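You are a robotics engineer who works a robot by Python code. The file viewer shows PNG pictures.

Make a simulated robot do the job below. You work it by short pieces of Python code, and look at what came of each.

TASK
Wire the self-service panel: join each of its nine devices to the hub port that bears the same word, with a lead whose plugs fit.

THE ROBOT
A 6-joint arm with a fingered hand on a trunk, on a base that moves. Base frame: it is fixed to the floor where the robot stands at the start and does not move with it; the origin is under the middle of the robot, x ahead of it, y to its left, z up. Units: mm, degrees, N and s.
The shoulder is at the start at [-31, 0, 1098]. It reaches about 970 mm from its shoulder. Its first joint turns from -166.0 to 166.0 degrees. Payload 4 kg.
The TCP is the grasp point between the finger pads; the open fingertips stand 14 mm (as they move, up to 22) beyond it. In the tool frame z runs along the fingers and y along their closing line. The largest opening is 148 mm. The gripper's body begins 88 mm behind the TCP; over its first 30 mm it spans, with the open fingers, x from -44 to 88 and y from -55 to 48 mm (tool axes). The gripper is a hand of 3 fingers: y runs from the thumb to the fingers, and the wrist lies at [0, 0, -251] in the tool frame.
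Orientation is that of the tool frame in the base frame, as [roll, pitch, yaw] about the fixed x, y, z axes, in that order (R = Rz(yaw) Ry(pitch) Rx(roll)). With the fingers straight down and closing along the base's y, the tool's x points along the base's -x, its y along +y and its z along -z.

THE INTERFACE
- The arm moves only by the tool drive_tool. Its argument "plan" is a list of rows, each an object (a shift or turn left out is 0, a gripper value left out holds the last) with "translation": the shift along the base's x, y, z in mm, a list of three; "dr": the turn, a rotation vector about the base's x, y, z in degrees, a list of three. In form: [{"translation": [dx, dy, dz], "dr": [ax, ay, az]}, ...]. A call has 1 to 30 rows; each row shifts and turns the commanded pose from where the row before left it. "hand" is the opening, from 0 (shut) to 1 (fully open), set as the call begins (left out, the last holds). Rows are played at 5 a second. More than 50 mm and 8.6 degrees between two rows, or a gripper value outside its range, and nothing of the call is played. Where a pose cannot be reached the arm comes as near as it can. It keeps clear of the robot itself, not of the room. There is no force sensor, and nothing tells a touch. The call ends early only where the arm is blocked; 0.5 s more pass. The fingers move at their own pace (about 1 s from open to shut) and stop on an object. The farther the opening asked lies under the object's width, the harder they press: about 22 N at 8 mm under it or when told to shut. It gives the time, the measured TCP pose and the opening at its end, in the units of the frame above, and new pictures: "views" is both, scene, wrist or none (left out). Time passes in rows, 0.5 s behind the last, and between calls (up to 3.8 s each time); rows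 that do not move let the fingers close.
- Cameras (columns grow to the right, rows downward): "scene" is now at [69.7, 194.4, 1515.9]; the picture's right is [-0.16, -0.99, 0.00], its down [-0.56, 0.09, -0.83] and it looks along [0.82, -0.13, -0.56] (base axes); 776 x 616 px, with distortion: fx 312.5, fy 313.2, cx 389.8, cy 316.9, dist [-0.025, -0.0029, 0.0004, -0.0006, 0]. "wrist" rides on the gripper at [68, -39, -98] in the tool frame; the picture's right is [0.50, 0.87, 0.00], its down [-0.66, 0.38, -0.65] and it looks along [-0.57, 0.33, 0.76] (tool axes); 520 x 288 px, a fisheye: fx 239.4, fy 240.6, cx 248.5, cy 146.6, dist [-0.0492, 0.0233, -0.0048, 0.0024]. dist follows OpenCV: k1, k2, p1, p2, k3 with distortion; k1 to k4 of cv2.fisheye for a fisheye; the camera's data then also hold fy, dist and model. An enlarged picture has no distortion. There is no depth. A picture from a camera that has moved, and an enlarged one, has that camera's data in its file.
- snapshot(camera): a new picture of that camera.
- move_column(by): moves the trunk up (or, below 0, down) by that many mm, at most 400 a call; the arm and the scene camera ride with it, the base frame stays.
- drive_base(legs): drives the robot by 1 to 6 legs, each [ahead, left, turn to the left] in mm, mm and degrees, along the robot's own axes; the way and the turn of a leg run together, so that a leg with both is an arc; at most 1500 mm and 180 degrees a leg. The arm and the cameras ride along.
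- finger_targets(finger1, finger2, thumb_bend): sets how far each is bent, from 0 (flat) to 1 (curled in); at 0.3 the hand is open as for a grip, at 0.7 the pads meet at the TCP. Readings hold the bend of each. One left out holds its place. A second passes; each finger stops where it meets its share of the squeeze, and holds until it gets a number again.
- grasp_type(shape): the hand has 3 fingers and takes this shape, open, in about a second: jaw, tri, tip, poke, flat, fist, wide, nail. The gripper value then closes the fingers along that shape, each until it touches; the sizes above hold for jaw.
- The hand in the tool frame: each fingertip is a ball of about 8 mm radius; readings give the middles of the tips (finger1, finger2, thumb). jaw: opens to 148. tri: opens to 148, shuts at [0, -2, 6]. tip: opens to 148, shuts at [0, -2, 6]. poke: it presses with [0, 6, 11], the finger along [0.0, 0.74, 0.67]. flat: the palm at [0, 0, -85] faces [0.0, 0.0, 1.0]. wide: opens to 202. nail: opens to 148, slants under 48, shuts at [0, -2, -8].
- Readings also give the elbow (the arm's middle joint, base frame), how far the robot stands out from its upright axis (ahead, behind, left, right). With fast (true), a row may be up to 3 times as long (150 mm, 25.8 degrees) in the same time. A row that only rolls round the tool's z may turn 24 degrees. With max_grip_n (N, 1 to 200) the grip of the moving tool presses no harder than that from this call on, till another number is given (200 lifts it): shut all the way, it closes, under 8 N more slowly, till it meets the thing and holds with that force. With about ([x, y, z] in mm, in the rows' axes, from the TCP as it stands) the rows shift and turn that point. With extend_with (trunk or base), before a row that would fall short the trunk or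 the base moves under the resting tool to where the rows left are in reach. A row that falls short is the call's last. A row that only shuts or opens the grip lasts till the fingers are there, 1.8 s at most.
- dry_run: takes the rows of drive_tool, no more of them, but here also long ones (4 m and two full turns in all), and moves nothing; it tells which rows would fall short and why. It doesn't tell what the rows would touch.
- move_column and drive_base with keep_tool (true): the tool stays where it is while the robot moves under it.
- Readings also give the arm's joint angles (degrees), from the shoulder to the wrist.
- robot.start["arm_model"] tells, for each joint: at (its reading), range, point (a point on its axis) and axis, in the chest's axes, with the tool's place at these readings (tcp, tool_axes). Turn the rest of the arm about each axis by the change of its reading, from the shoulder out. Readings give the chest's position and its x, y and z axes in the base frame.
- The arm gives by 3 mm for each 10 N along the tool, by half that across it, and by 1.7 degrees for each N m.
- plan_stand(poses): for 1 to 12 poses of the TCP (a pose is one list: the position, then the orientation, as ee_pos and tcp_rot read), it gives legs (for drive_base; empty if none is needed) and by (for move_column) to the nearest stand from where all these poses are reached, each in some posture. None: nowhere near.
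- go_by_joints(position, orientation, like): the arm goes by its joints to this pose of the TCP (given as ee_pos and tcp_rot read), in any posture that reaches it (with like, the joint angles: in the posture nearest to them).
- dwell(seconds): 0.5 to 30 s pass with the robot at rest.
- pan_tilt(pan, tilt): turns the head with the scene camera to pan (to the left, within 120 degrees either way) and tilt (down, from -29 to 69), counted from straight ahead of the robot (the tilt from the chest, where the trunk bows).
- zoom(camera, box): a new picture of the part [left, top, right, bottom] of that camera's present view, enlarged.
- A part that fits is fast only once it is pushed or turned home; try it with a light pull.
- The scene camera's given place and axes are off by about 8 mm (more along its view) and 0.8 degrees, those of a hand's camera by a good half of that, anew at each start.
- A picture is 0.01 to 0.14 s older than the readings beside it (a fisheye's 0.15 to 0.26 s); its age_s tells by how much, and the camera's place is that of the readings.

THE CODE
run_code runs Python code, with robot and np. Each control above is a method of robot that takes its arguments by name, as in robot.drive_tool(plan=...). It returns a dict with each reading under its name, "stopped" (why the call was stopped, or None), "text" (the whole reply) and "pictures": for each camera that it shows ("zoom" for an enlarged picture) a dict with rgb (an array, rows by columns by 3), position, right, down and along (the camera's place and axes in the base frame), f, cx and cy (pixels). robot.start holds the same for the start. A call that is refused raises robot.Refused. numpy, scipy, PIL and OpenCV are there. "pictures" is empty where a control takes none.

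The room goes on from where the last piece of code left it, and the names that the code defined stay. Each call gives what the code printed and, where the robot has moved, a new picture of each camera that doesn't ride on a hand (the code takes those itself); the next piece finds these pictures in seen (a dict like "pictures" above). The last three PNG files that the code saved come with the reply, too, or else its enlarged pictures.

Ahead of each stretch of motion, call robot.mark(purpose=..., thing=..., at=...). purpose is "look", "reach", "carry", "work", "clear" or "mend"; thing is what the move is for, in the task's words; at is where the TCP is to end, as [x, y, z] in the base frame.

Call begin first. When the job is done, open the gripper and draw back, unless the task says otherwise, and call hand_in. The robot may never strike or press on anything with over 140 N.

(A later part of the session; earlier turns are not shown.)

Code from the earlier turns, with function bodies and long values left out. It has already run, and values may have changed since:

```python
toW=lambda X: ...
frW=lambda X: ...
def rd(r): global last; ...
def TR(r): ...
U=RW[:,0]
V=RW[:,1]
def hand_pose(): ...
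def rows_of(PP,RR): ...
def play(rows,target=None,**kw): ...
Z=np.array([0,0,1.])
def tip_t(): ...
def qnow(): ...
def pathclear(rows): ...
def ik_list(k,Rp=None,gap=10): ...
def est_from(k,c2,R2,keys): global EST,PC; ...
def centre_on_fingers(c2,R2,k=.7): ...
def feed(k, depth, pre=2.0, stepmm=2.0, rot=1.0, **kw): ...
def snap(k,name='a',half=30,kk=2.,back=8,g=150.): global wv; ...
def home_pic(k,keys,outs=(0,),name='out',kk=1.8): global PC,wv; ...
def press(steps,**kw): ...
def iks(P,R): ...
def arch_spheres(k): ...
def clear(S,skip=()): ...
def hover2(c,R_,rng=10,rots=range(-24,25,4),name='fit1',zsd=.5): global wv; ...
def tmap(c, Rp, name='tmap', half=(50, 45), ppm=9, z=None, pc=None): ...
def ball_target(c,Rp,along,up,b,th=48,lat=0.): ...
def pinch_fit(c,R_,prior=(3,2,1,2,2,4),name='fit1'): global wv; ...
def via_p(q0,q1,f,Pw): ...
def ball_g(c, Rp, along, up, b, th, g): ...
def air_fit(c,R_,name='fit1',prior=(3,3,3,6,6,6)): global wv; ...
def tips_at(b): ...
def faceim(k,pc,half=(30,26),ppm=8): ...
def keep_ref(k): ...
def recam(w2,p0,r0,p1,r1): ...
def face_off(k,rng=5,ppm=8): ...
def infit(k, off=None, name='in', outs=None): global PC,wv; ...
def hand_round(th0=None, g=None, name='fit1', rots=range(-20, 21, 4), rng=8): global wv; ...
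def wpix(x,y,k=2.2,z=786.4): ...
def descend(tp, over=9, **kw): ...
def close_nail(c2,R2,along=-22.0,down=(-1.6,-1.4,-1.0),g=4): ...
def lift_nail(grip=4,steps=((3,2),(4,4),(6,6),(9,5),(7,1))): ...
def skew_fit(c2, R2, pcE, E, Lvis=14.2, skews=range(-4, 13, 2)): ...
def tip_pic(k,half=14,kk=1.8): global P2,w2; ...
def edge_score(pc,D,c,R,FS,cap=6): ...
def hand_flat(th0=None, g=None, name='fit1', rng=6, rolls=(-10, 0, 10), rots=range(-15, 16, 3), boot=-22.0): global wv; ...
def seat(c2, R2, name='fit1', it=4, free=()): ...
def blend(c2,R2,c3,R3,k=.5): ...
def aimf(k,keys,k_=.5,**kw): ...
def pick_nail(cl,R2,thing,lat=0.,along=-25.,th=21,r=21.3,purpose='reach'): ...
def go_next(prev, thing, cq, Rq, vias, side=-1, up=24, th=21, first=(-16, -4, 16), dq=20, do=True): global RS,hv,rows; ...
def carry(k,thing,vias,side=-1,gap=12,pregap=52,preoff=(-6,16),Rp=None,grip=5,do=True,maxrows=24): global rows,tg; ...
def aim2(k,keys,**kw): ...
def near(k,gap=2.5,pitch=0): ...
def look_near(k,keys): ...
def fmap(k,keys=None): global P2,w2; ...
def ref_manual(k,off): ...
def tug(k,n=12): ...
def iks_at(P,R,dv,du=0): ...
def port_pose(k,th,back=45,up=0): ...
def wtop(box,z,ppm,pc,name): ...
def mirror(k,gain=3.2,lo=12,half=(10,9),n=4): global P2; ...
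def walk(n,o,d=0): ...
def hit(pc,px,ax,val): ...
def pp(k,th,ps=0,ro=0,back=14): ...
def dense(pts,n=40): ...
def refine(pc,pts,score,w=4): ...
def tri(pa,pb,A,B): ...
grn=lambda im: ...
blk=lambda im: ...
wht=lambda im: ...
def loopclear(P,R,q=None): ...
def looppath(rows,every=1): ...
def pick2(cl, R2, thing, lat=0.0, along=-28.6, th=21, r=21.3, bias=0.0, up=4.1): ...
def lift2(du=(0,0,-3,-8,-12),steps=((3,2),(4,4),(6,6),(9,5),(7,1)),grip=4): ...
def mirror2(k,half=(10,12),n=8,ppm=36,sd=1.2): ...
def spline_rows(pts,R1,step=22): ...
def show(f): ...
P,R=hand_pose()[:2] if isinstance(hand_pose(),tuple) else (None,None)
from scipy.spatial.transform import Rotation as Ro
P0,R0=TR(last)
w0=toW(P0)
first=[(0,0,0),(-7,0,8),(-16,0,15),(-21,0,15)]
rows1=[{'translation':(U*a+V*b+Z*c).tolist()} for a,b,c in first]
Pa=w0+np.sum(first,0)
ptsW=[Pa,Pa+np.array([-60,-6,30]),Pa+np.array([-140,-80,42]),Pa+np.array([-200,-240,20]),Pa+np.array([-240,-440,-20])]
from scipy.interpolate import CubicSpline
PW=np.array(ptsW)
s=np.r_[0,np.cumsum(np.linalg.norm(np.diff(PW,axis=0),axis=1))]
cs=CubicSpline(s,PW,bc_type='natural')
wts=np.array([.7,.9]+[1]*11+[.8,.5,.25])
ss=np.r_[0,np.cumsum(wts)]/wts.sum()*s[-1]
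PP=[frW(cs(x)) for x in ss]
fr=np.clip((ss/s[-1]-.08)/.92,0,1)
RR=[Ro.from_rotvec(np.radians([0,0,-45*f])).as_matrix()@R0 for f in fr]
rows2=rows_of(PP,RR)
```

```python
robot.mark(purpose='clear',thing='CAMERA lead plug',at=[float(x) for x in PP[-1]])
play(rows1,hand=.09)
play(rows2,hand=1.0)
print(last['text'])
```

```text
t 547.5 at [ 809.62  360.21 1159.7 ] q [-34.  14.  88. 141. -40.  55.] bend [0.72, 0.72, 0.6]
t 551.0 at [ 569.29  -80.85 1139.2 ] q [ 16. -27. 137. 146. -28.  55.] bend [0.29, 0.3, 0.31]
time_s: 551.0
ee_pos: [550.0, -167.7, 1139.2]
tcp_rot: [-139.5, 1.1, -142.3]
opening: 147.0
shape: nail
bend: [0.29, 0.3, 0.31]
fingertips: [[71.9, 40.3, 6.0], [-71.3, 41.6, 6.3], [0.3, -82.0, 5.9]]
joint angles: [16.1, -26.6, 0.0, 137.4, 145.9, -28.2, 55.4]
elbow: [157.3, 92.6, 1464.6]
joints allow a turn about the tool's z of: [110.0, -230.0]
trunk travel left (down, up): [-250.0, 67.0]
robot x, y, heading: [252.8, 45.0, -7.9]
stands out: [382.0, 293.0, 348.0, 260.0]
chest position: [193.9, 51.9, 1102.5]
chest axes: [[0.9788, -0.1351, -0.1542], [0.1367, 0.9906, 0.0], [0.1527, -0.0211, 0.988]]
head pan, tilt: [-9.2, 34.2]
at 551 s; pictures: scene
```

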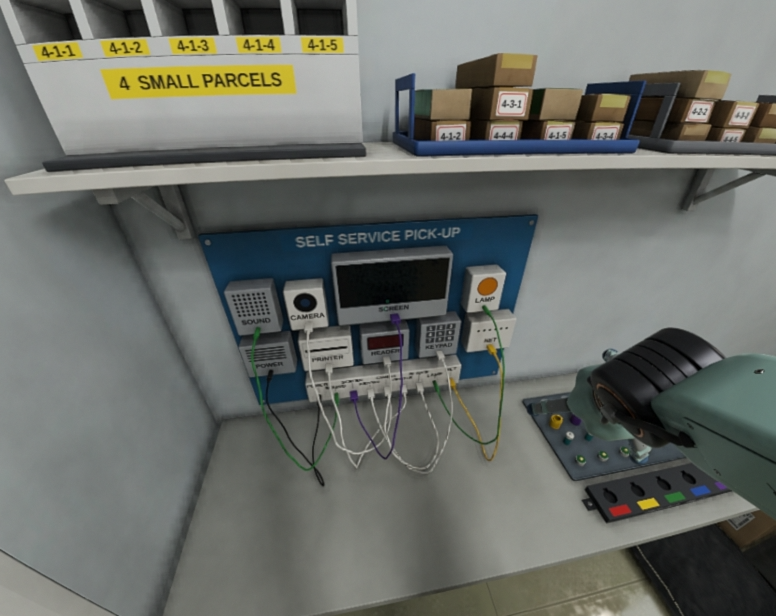

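```python
from PIL import Image
for i,b in enumerate([[215,240,535,495],[225,290,385,420],[350,280,520,415]]):
    z=robot.zoom(camera='scene',box=b)['pictures']['zoom']['rgb']
    im=Image.fromarray(z); print(im.size)
    im.resize((int(im.size[0]*1.6),int(im.size[1]*1.6)),Image.LANCZOS).save(f'f{i}.png')
```

```text
(776, 616)
(776, 616)
(776, 616)
at 551 s; pictures: f0.png, f1.png, f2.png
```

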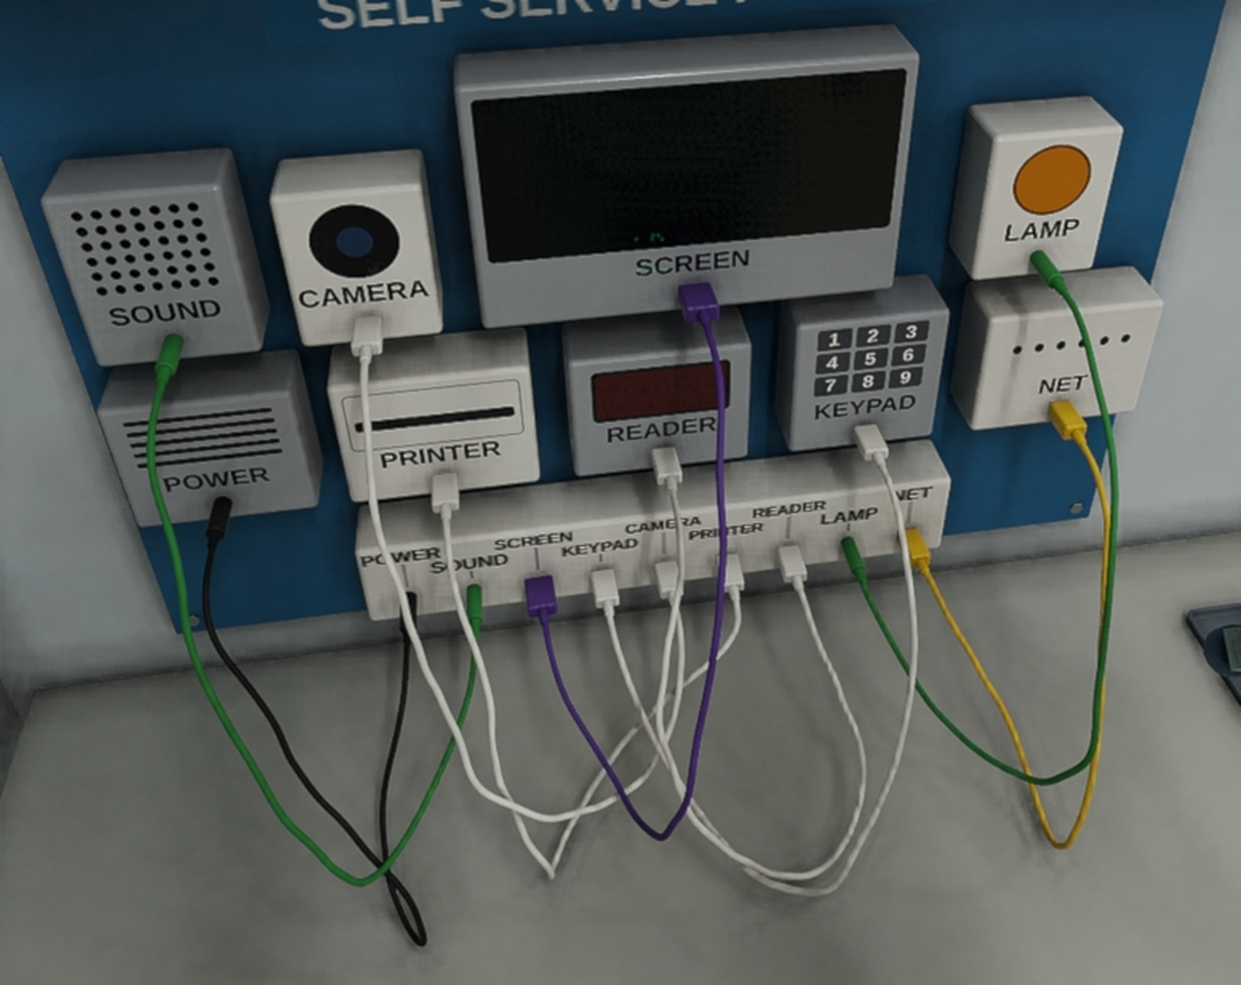

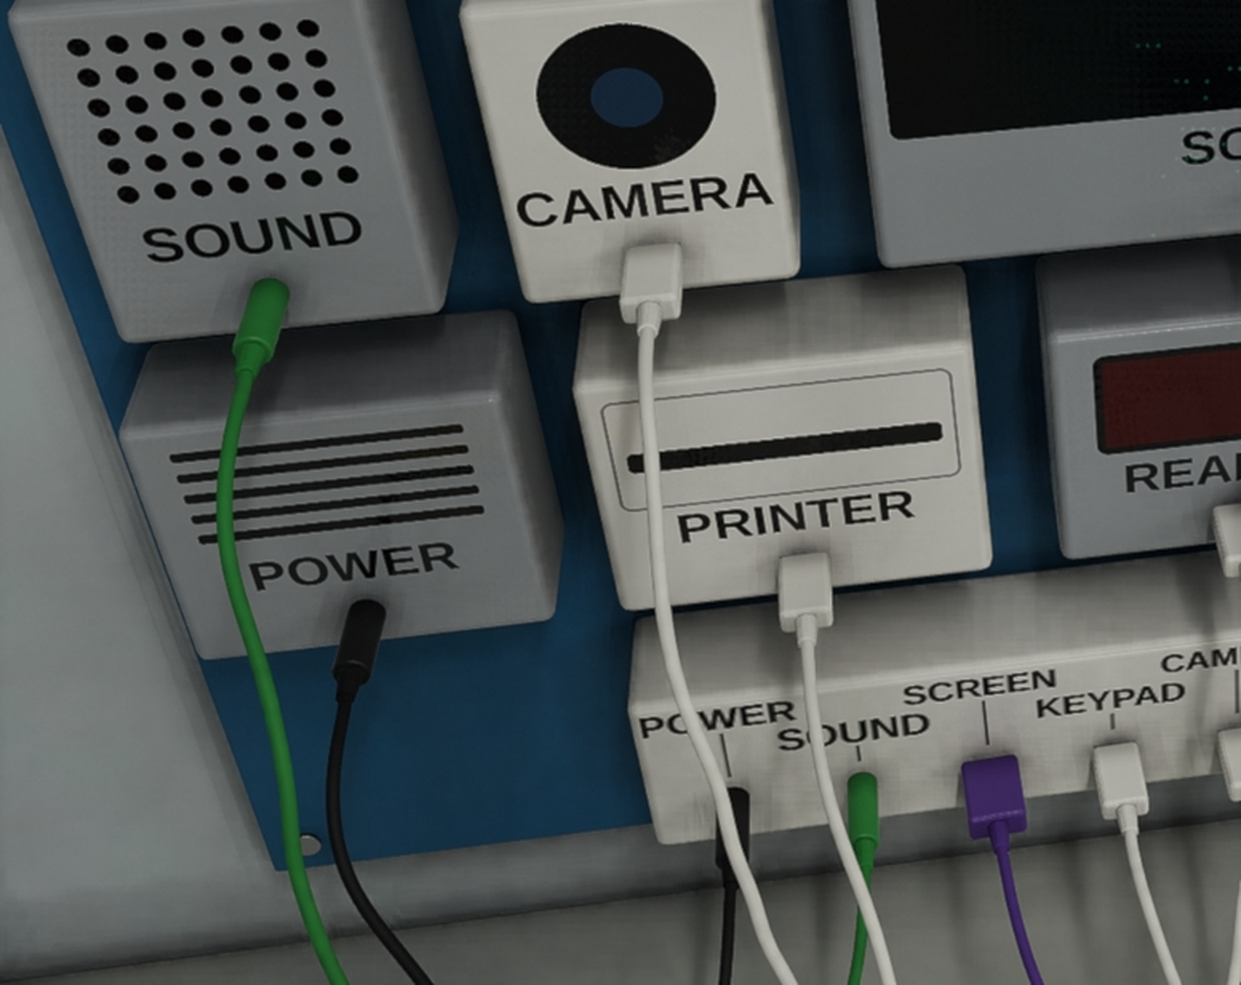

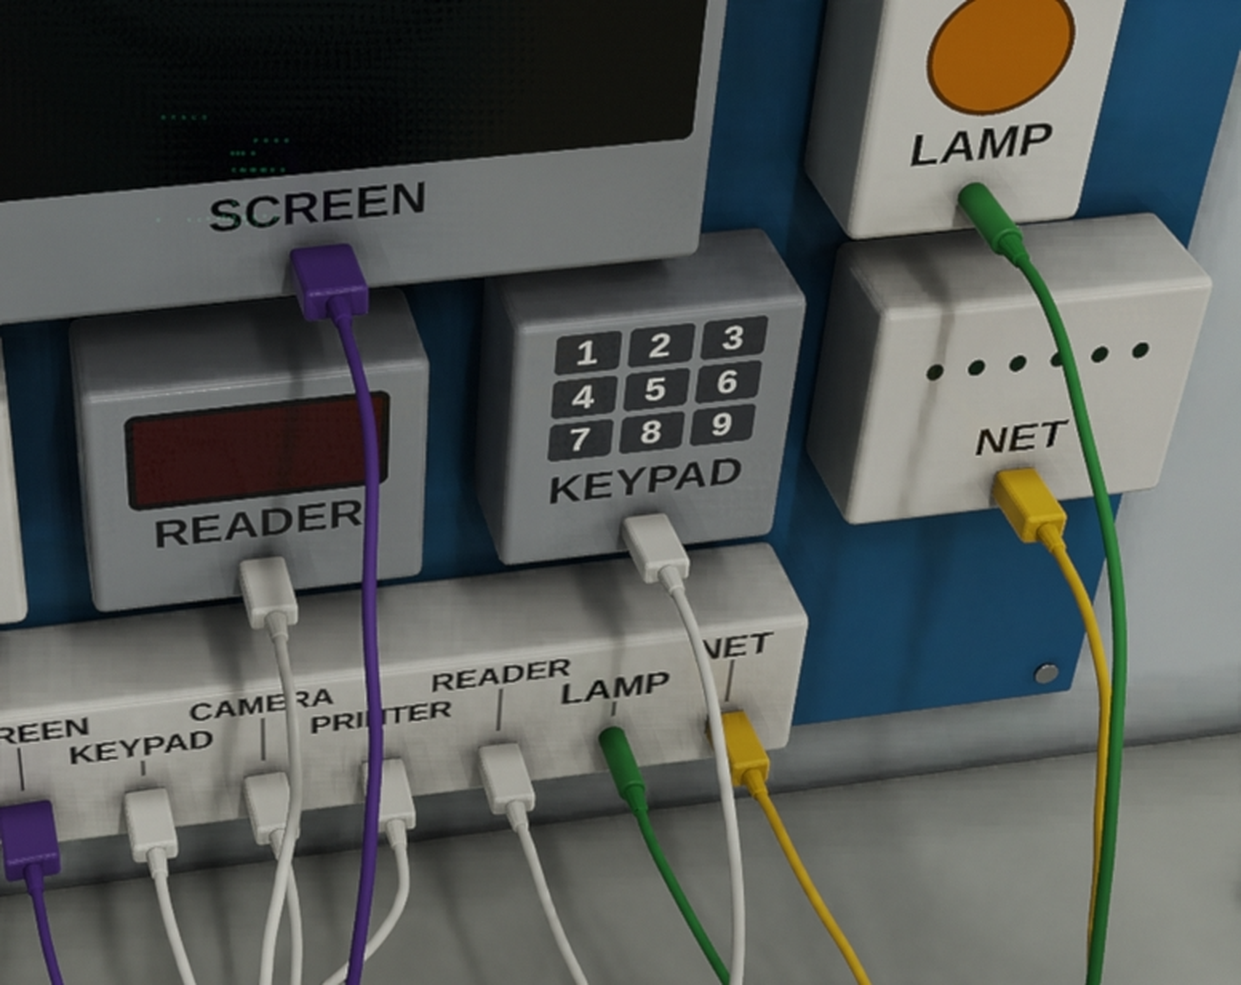

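```python
pos={'dSOUND':(258,331),'dCAMERA':(310,326),'dSCREEN':(395,318),'dLAMP':(485,309),'dPOWER':(271,373),'dPRINTER':(330,367),'dREADER':(387,360),'dKEYPAD':(440,354),'dNET':(490,348),
'hPOWER':(320,397),'hSOUND':(337,395),'hSCREEN':(354,393),'hKEYPAD':(371,391),'hCAMERA':(387,389),'hPRINTER':(403,388),'hREADER':(419,385),'hLAMP':(435,383),'hNET':(451,381)}
from PIL import ImageDraw
tiles=[]
for k,(x,y) in pos.items():
    z=robot.zoom(camera='scene',box=[x-65,y-51,x+65,y+52])['pictures']['zoom']['rgb']
    t=Image.fromarray(z).crop((388-80,308-80,388+80,308+80)).resize((400,400),Image.LANCZOS)
    ImageDraw.Draw(t).text((4,4),k,fill=(255,0,0)); tiles.append(t)
for j in range(2):
    m=Image.new('RGB',(1200,1200))
    for i,t in enumerate(tiles[9*j:9*j+9]): m.paste(t,(400*(i%3),400*(i//3)))
    m.save(f'g{j}.png')
z=robot.zoom(camera='scene',box=[322,372,458,480])['pictures']['zoom']['rgb']
Image.fromarray(z).resize((1400,1111),Image.LANCZOS).save('g2.png')
```

```text
at 551 s; pictures: g0.png, g1.png, g2.png
```

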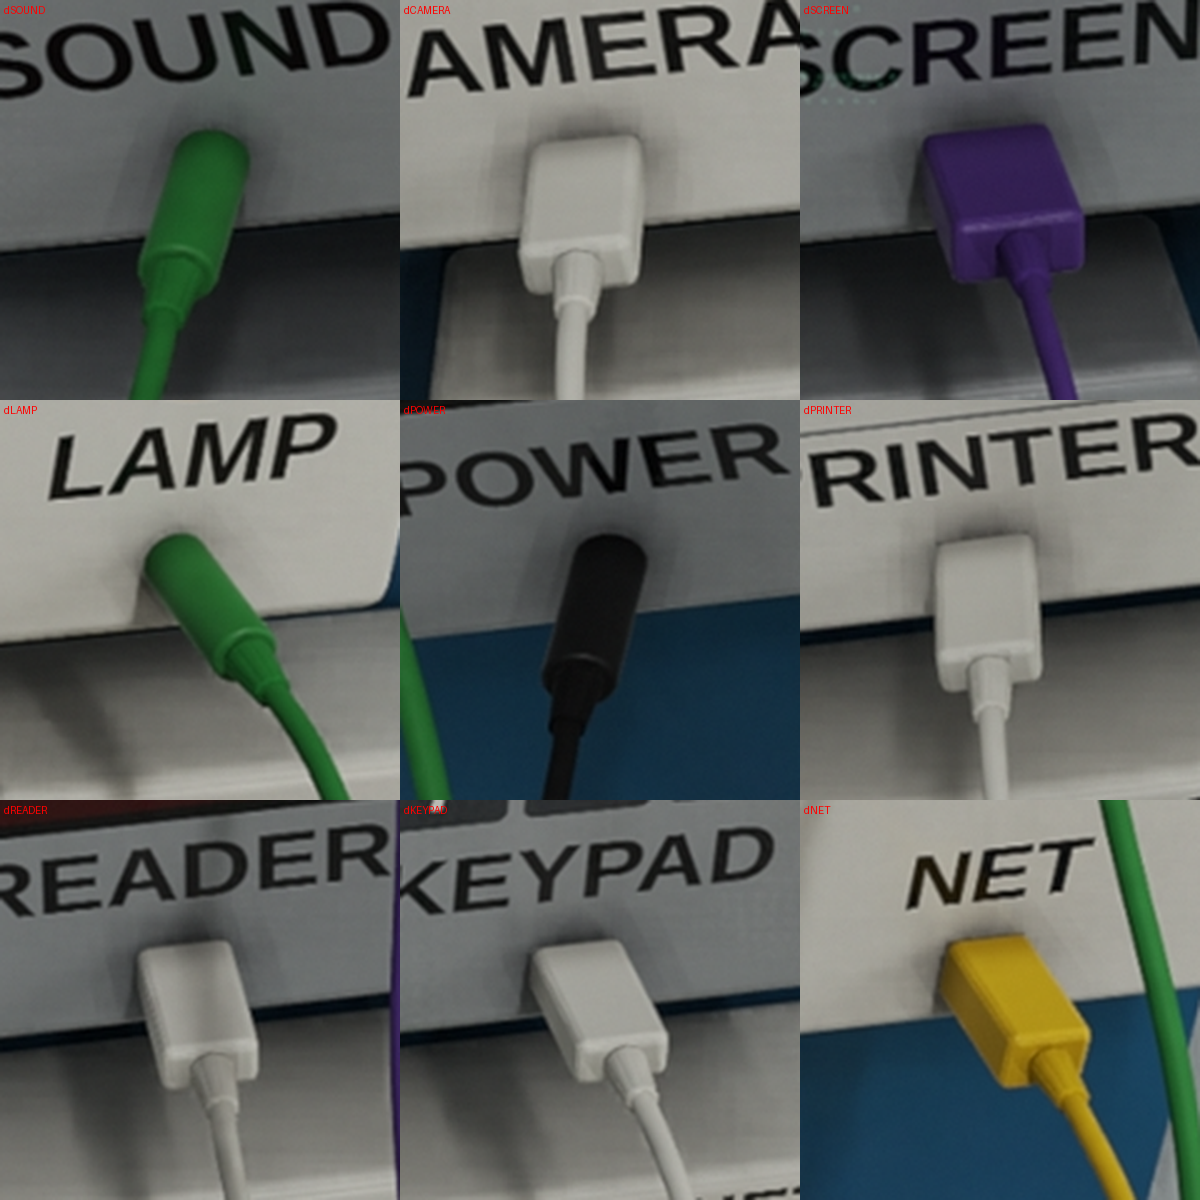

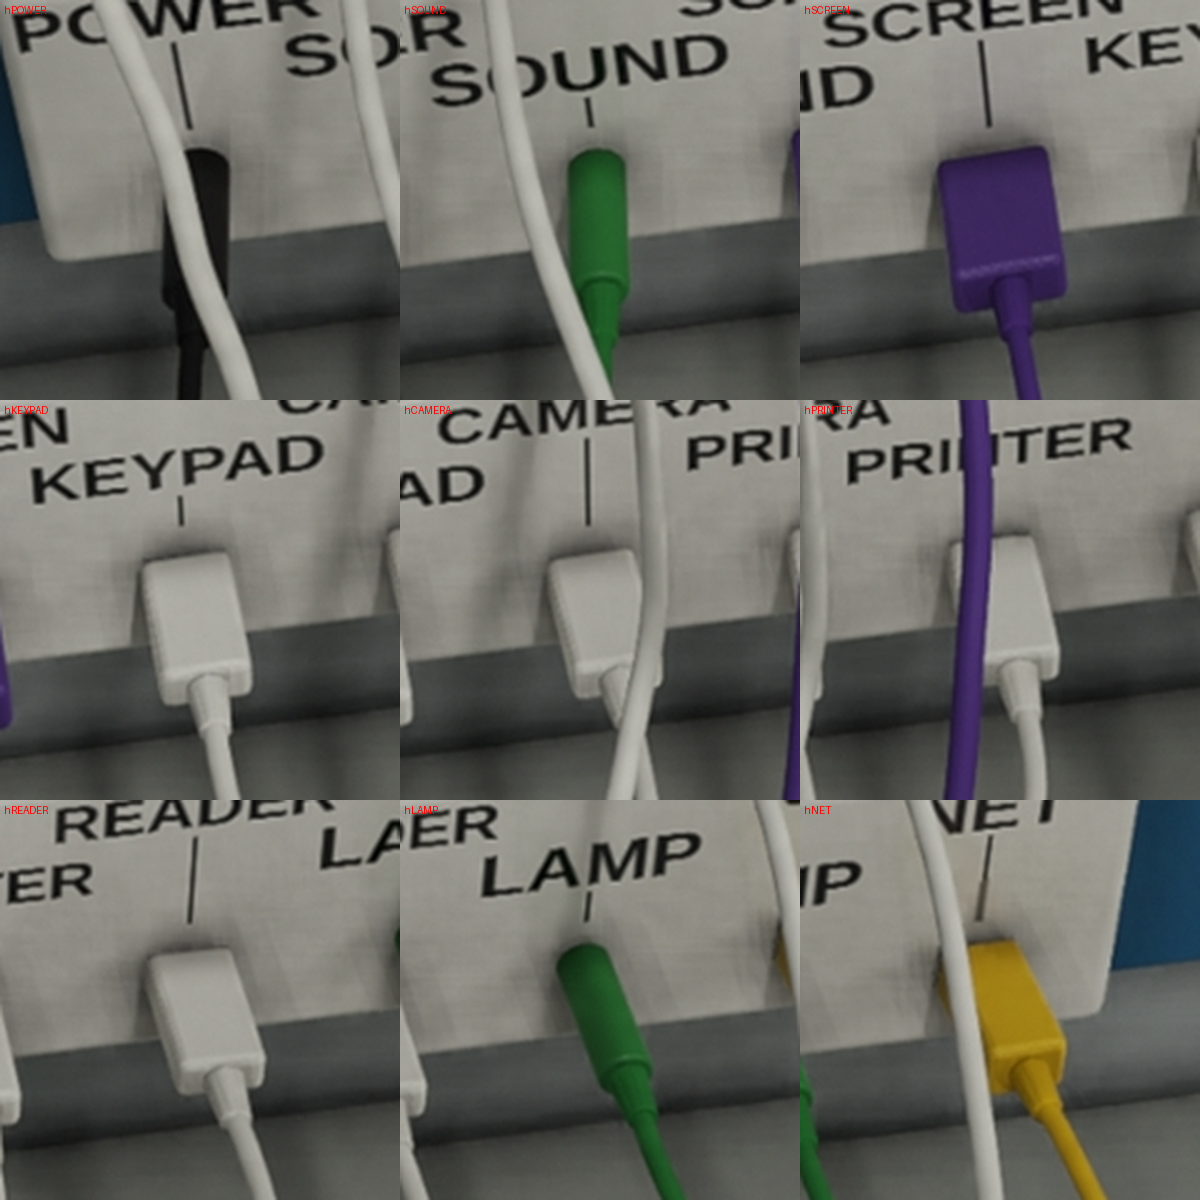

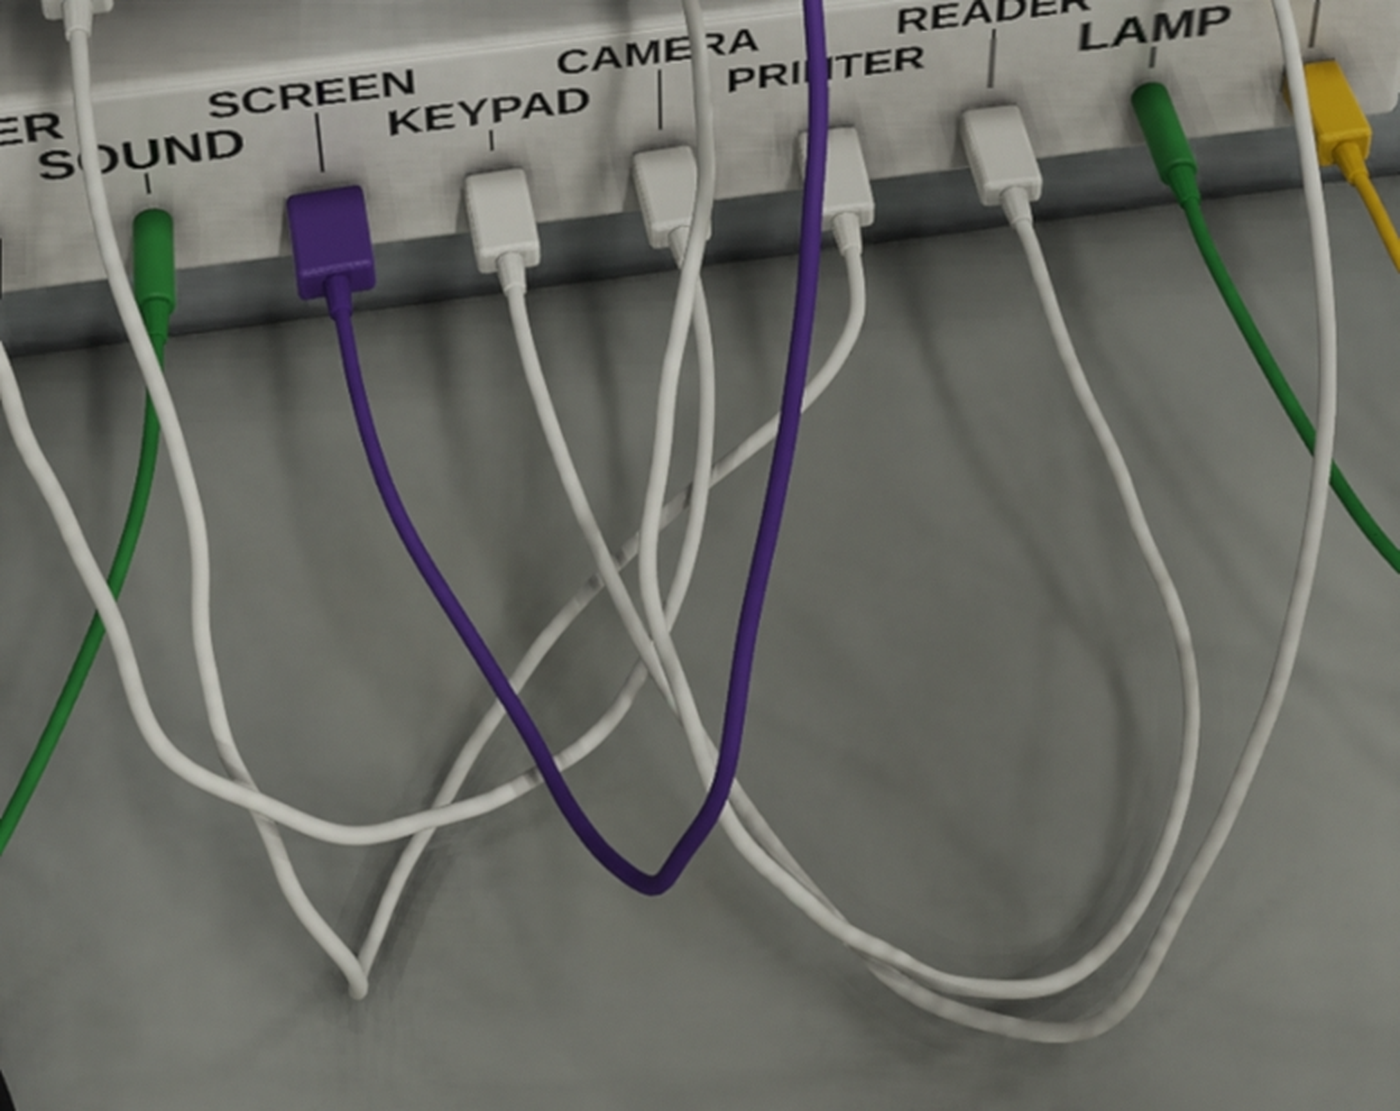

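Request:
hand_in()

```text
Handed in.
```

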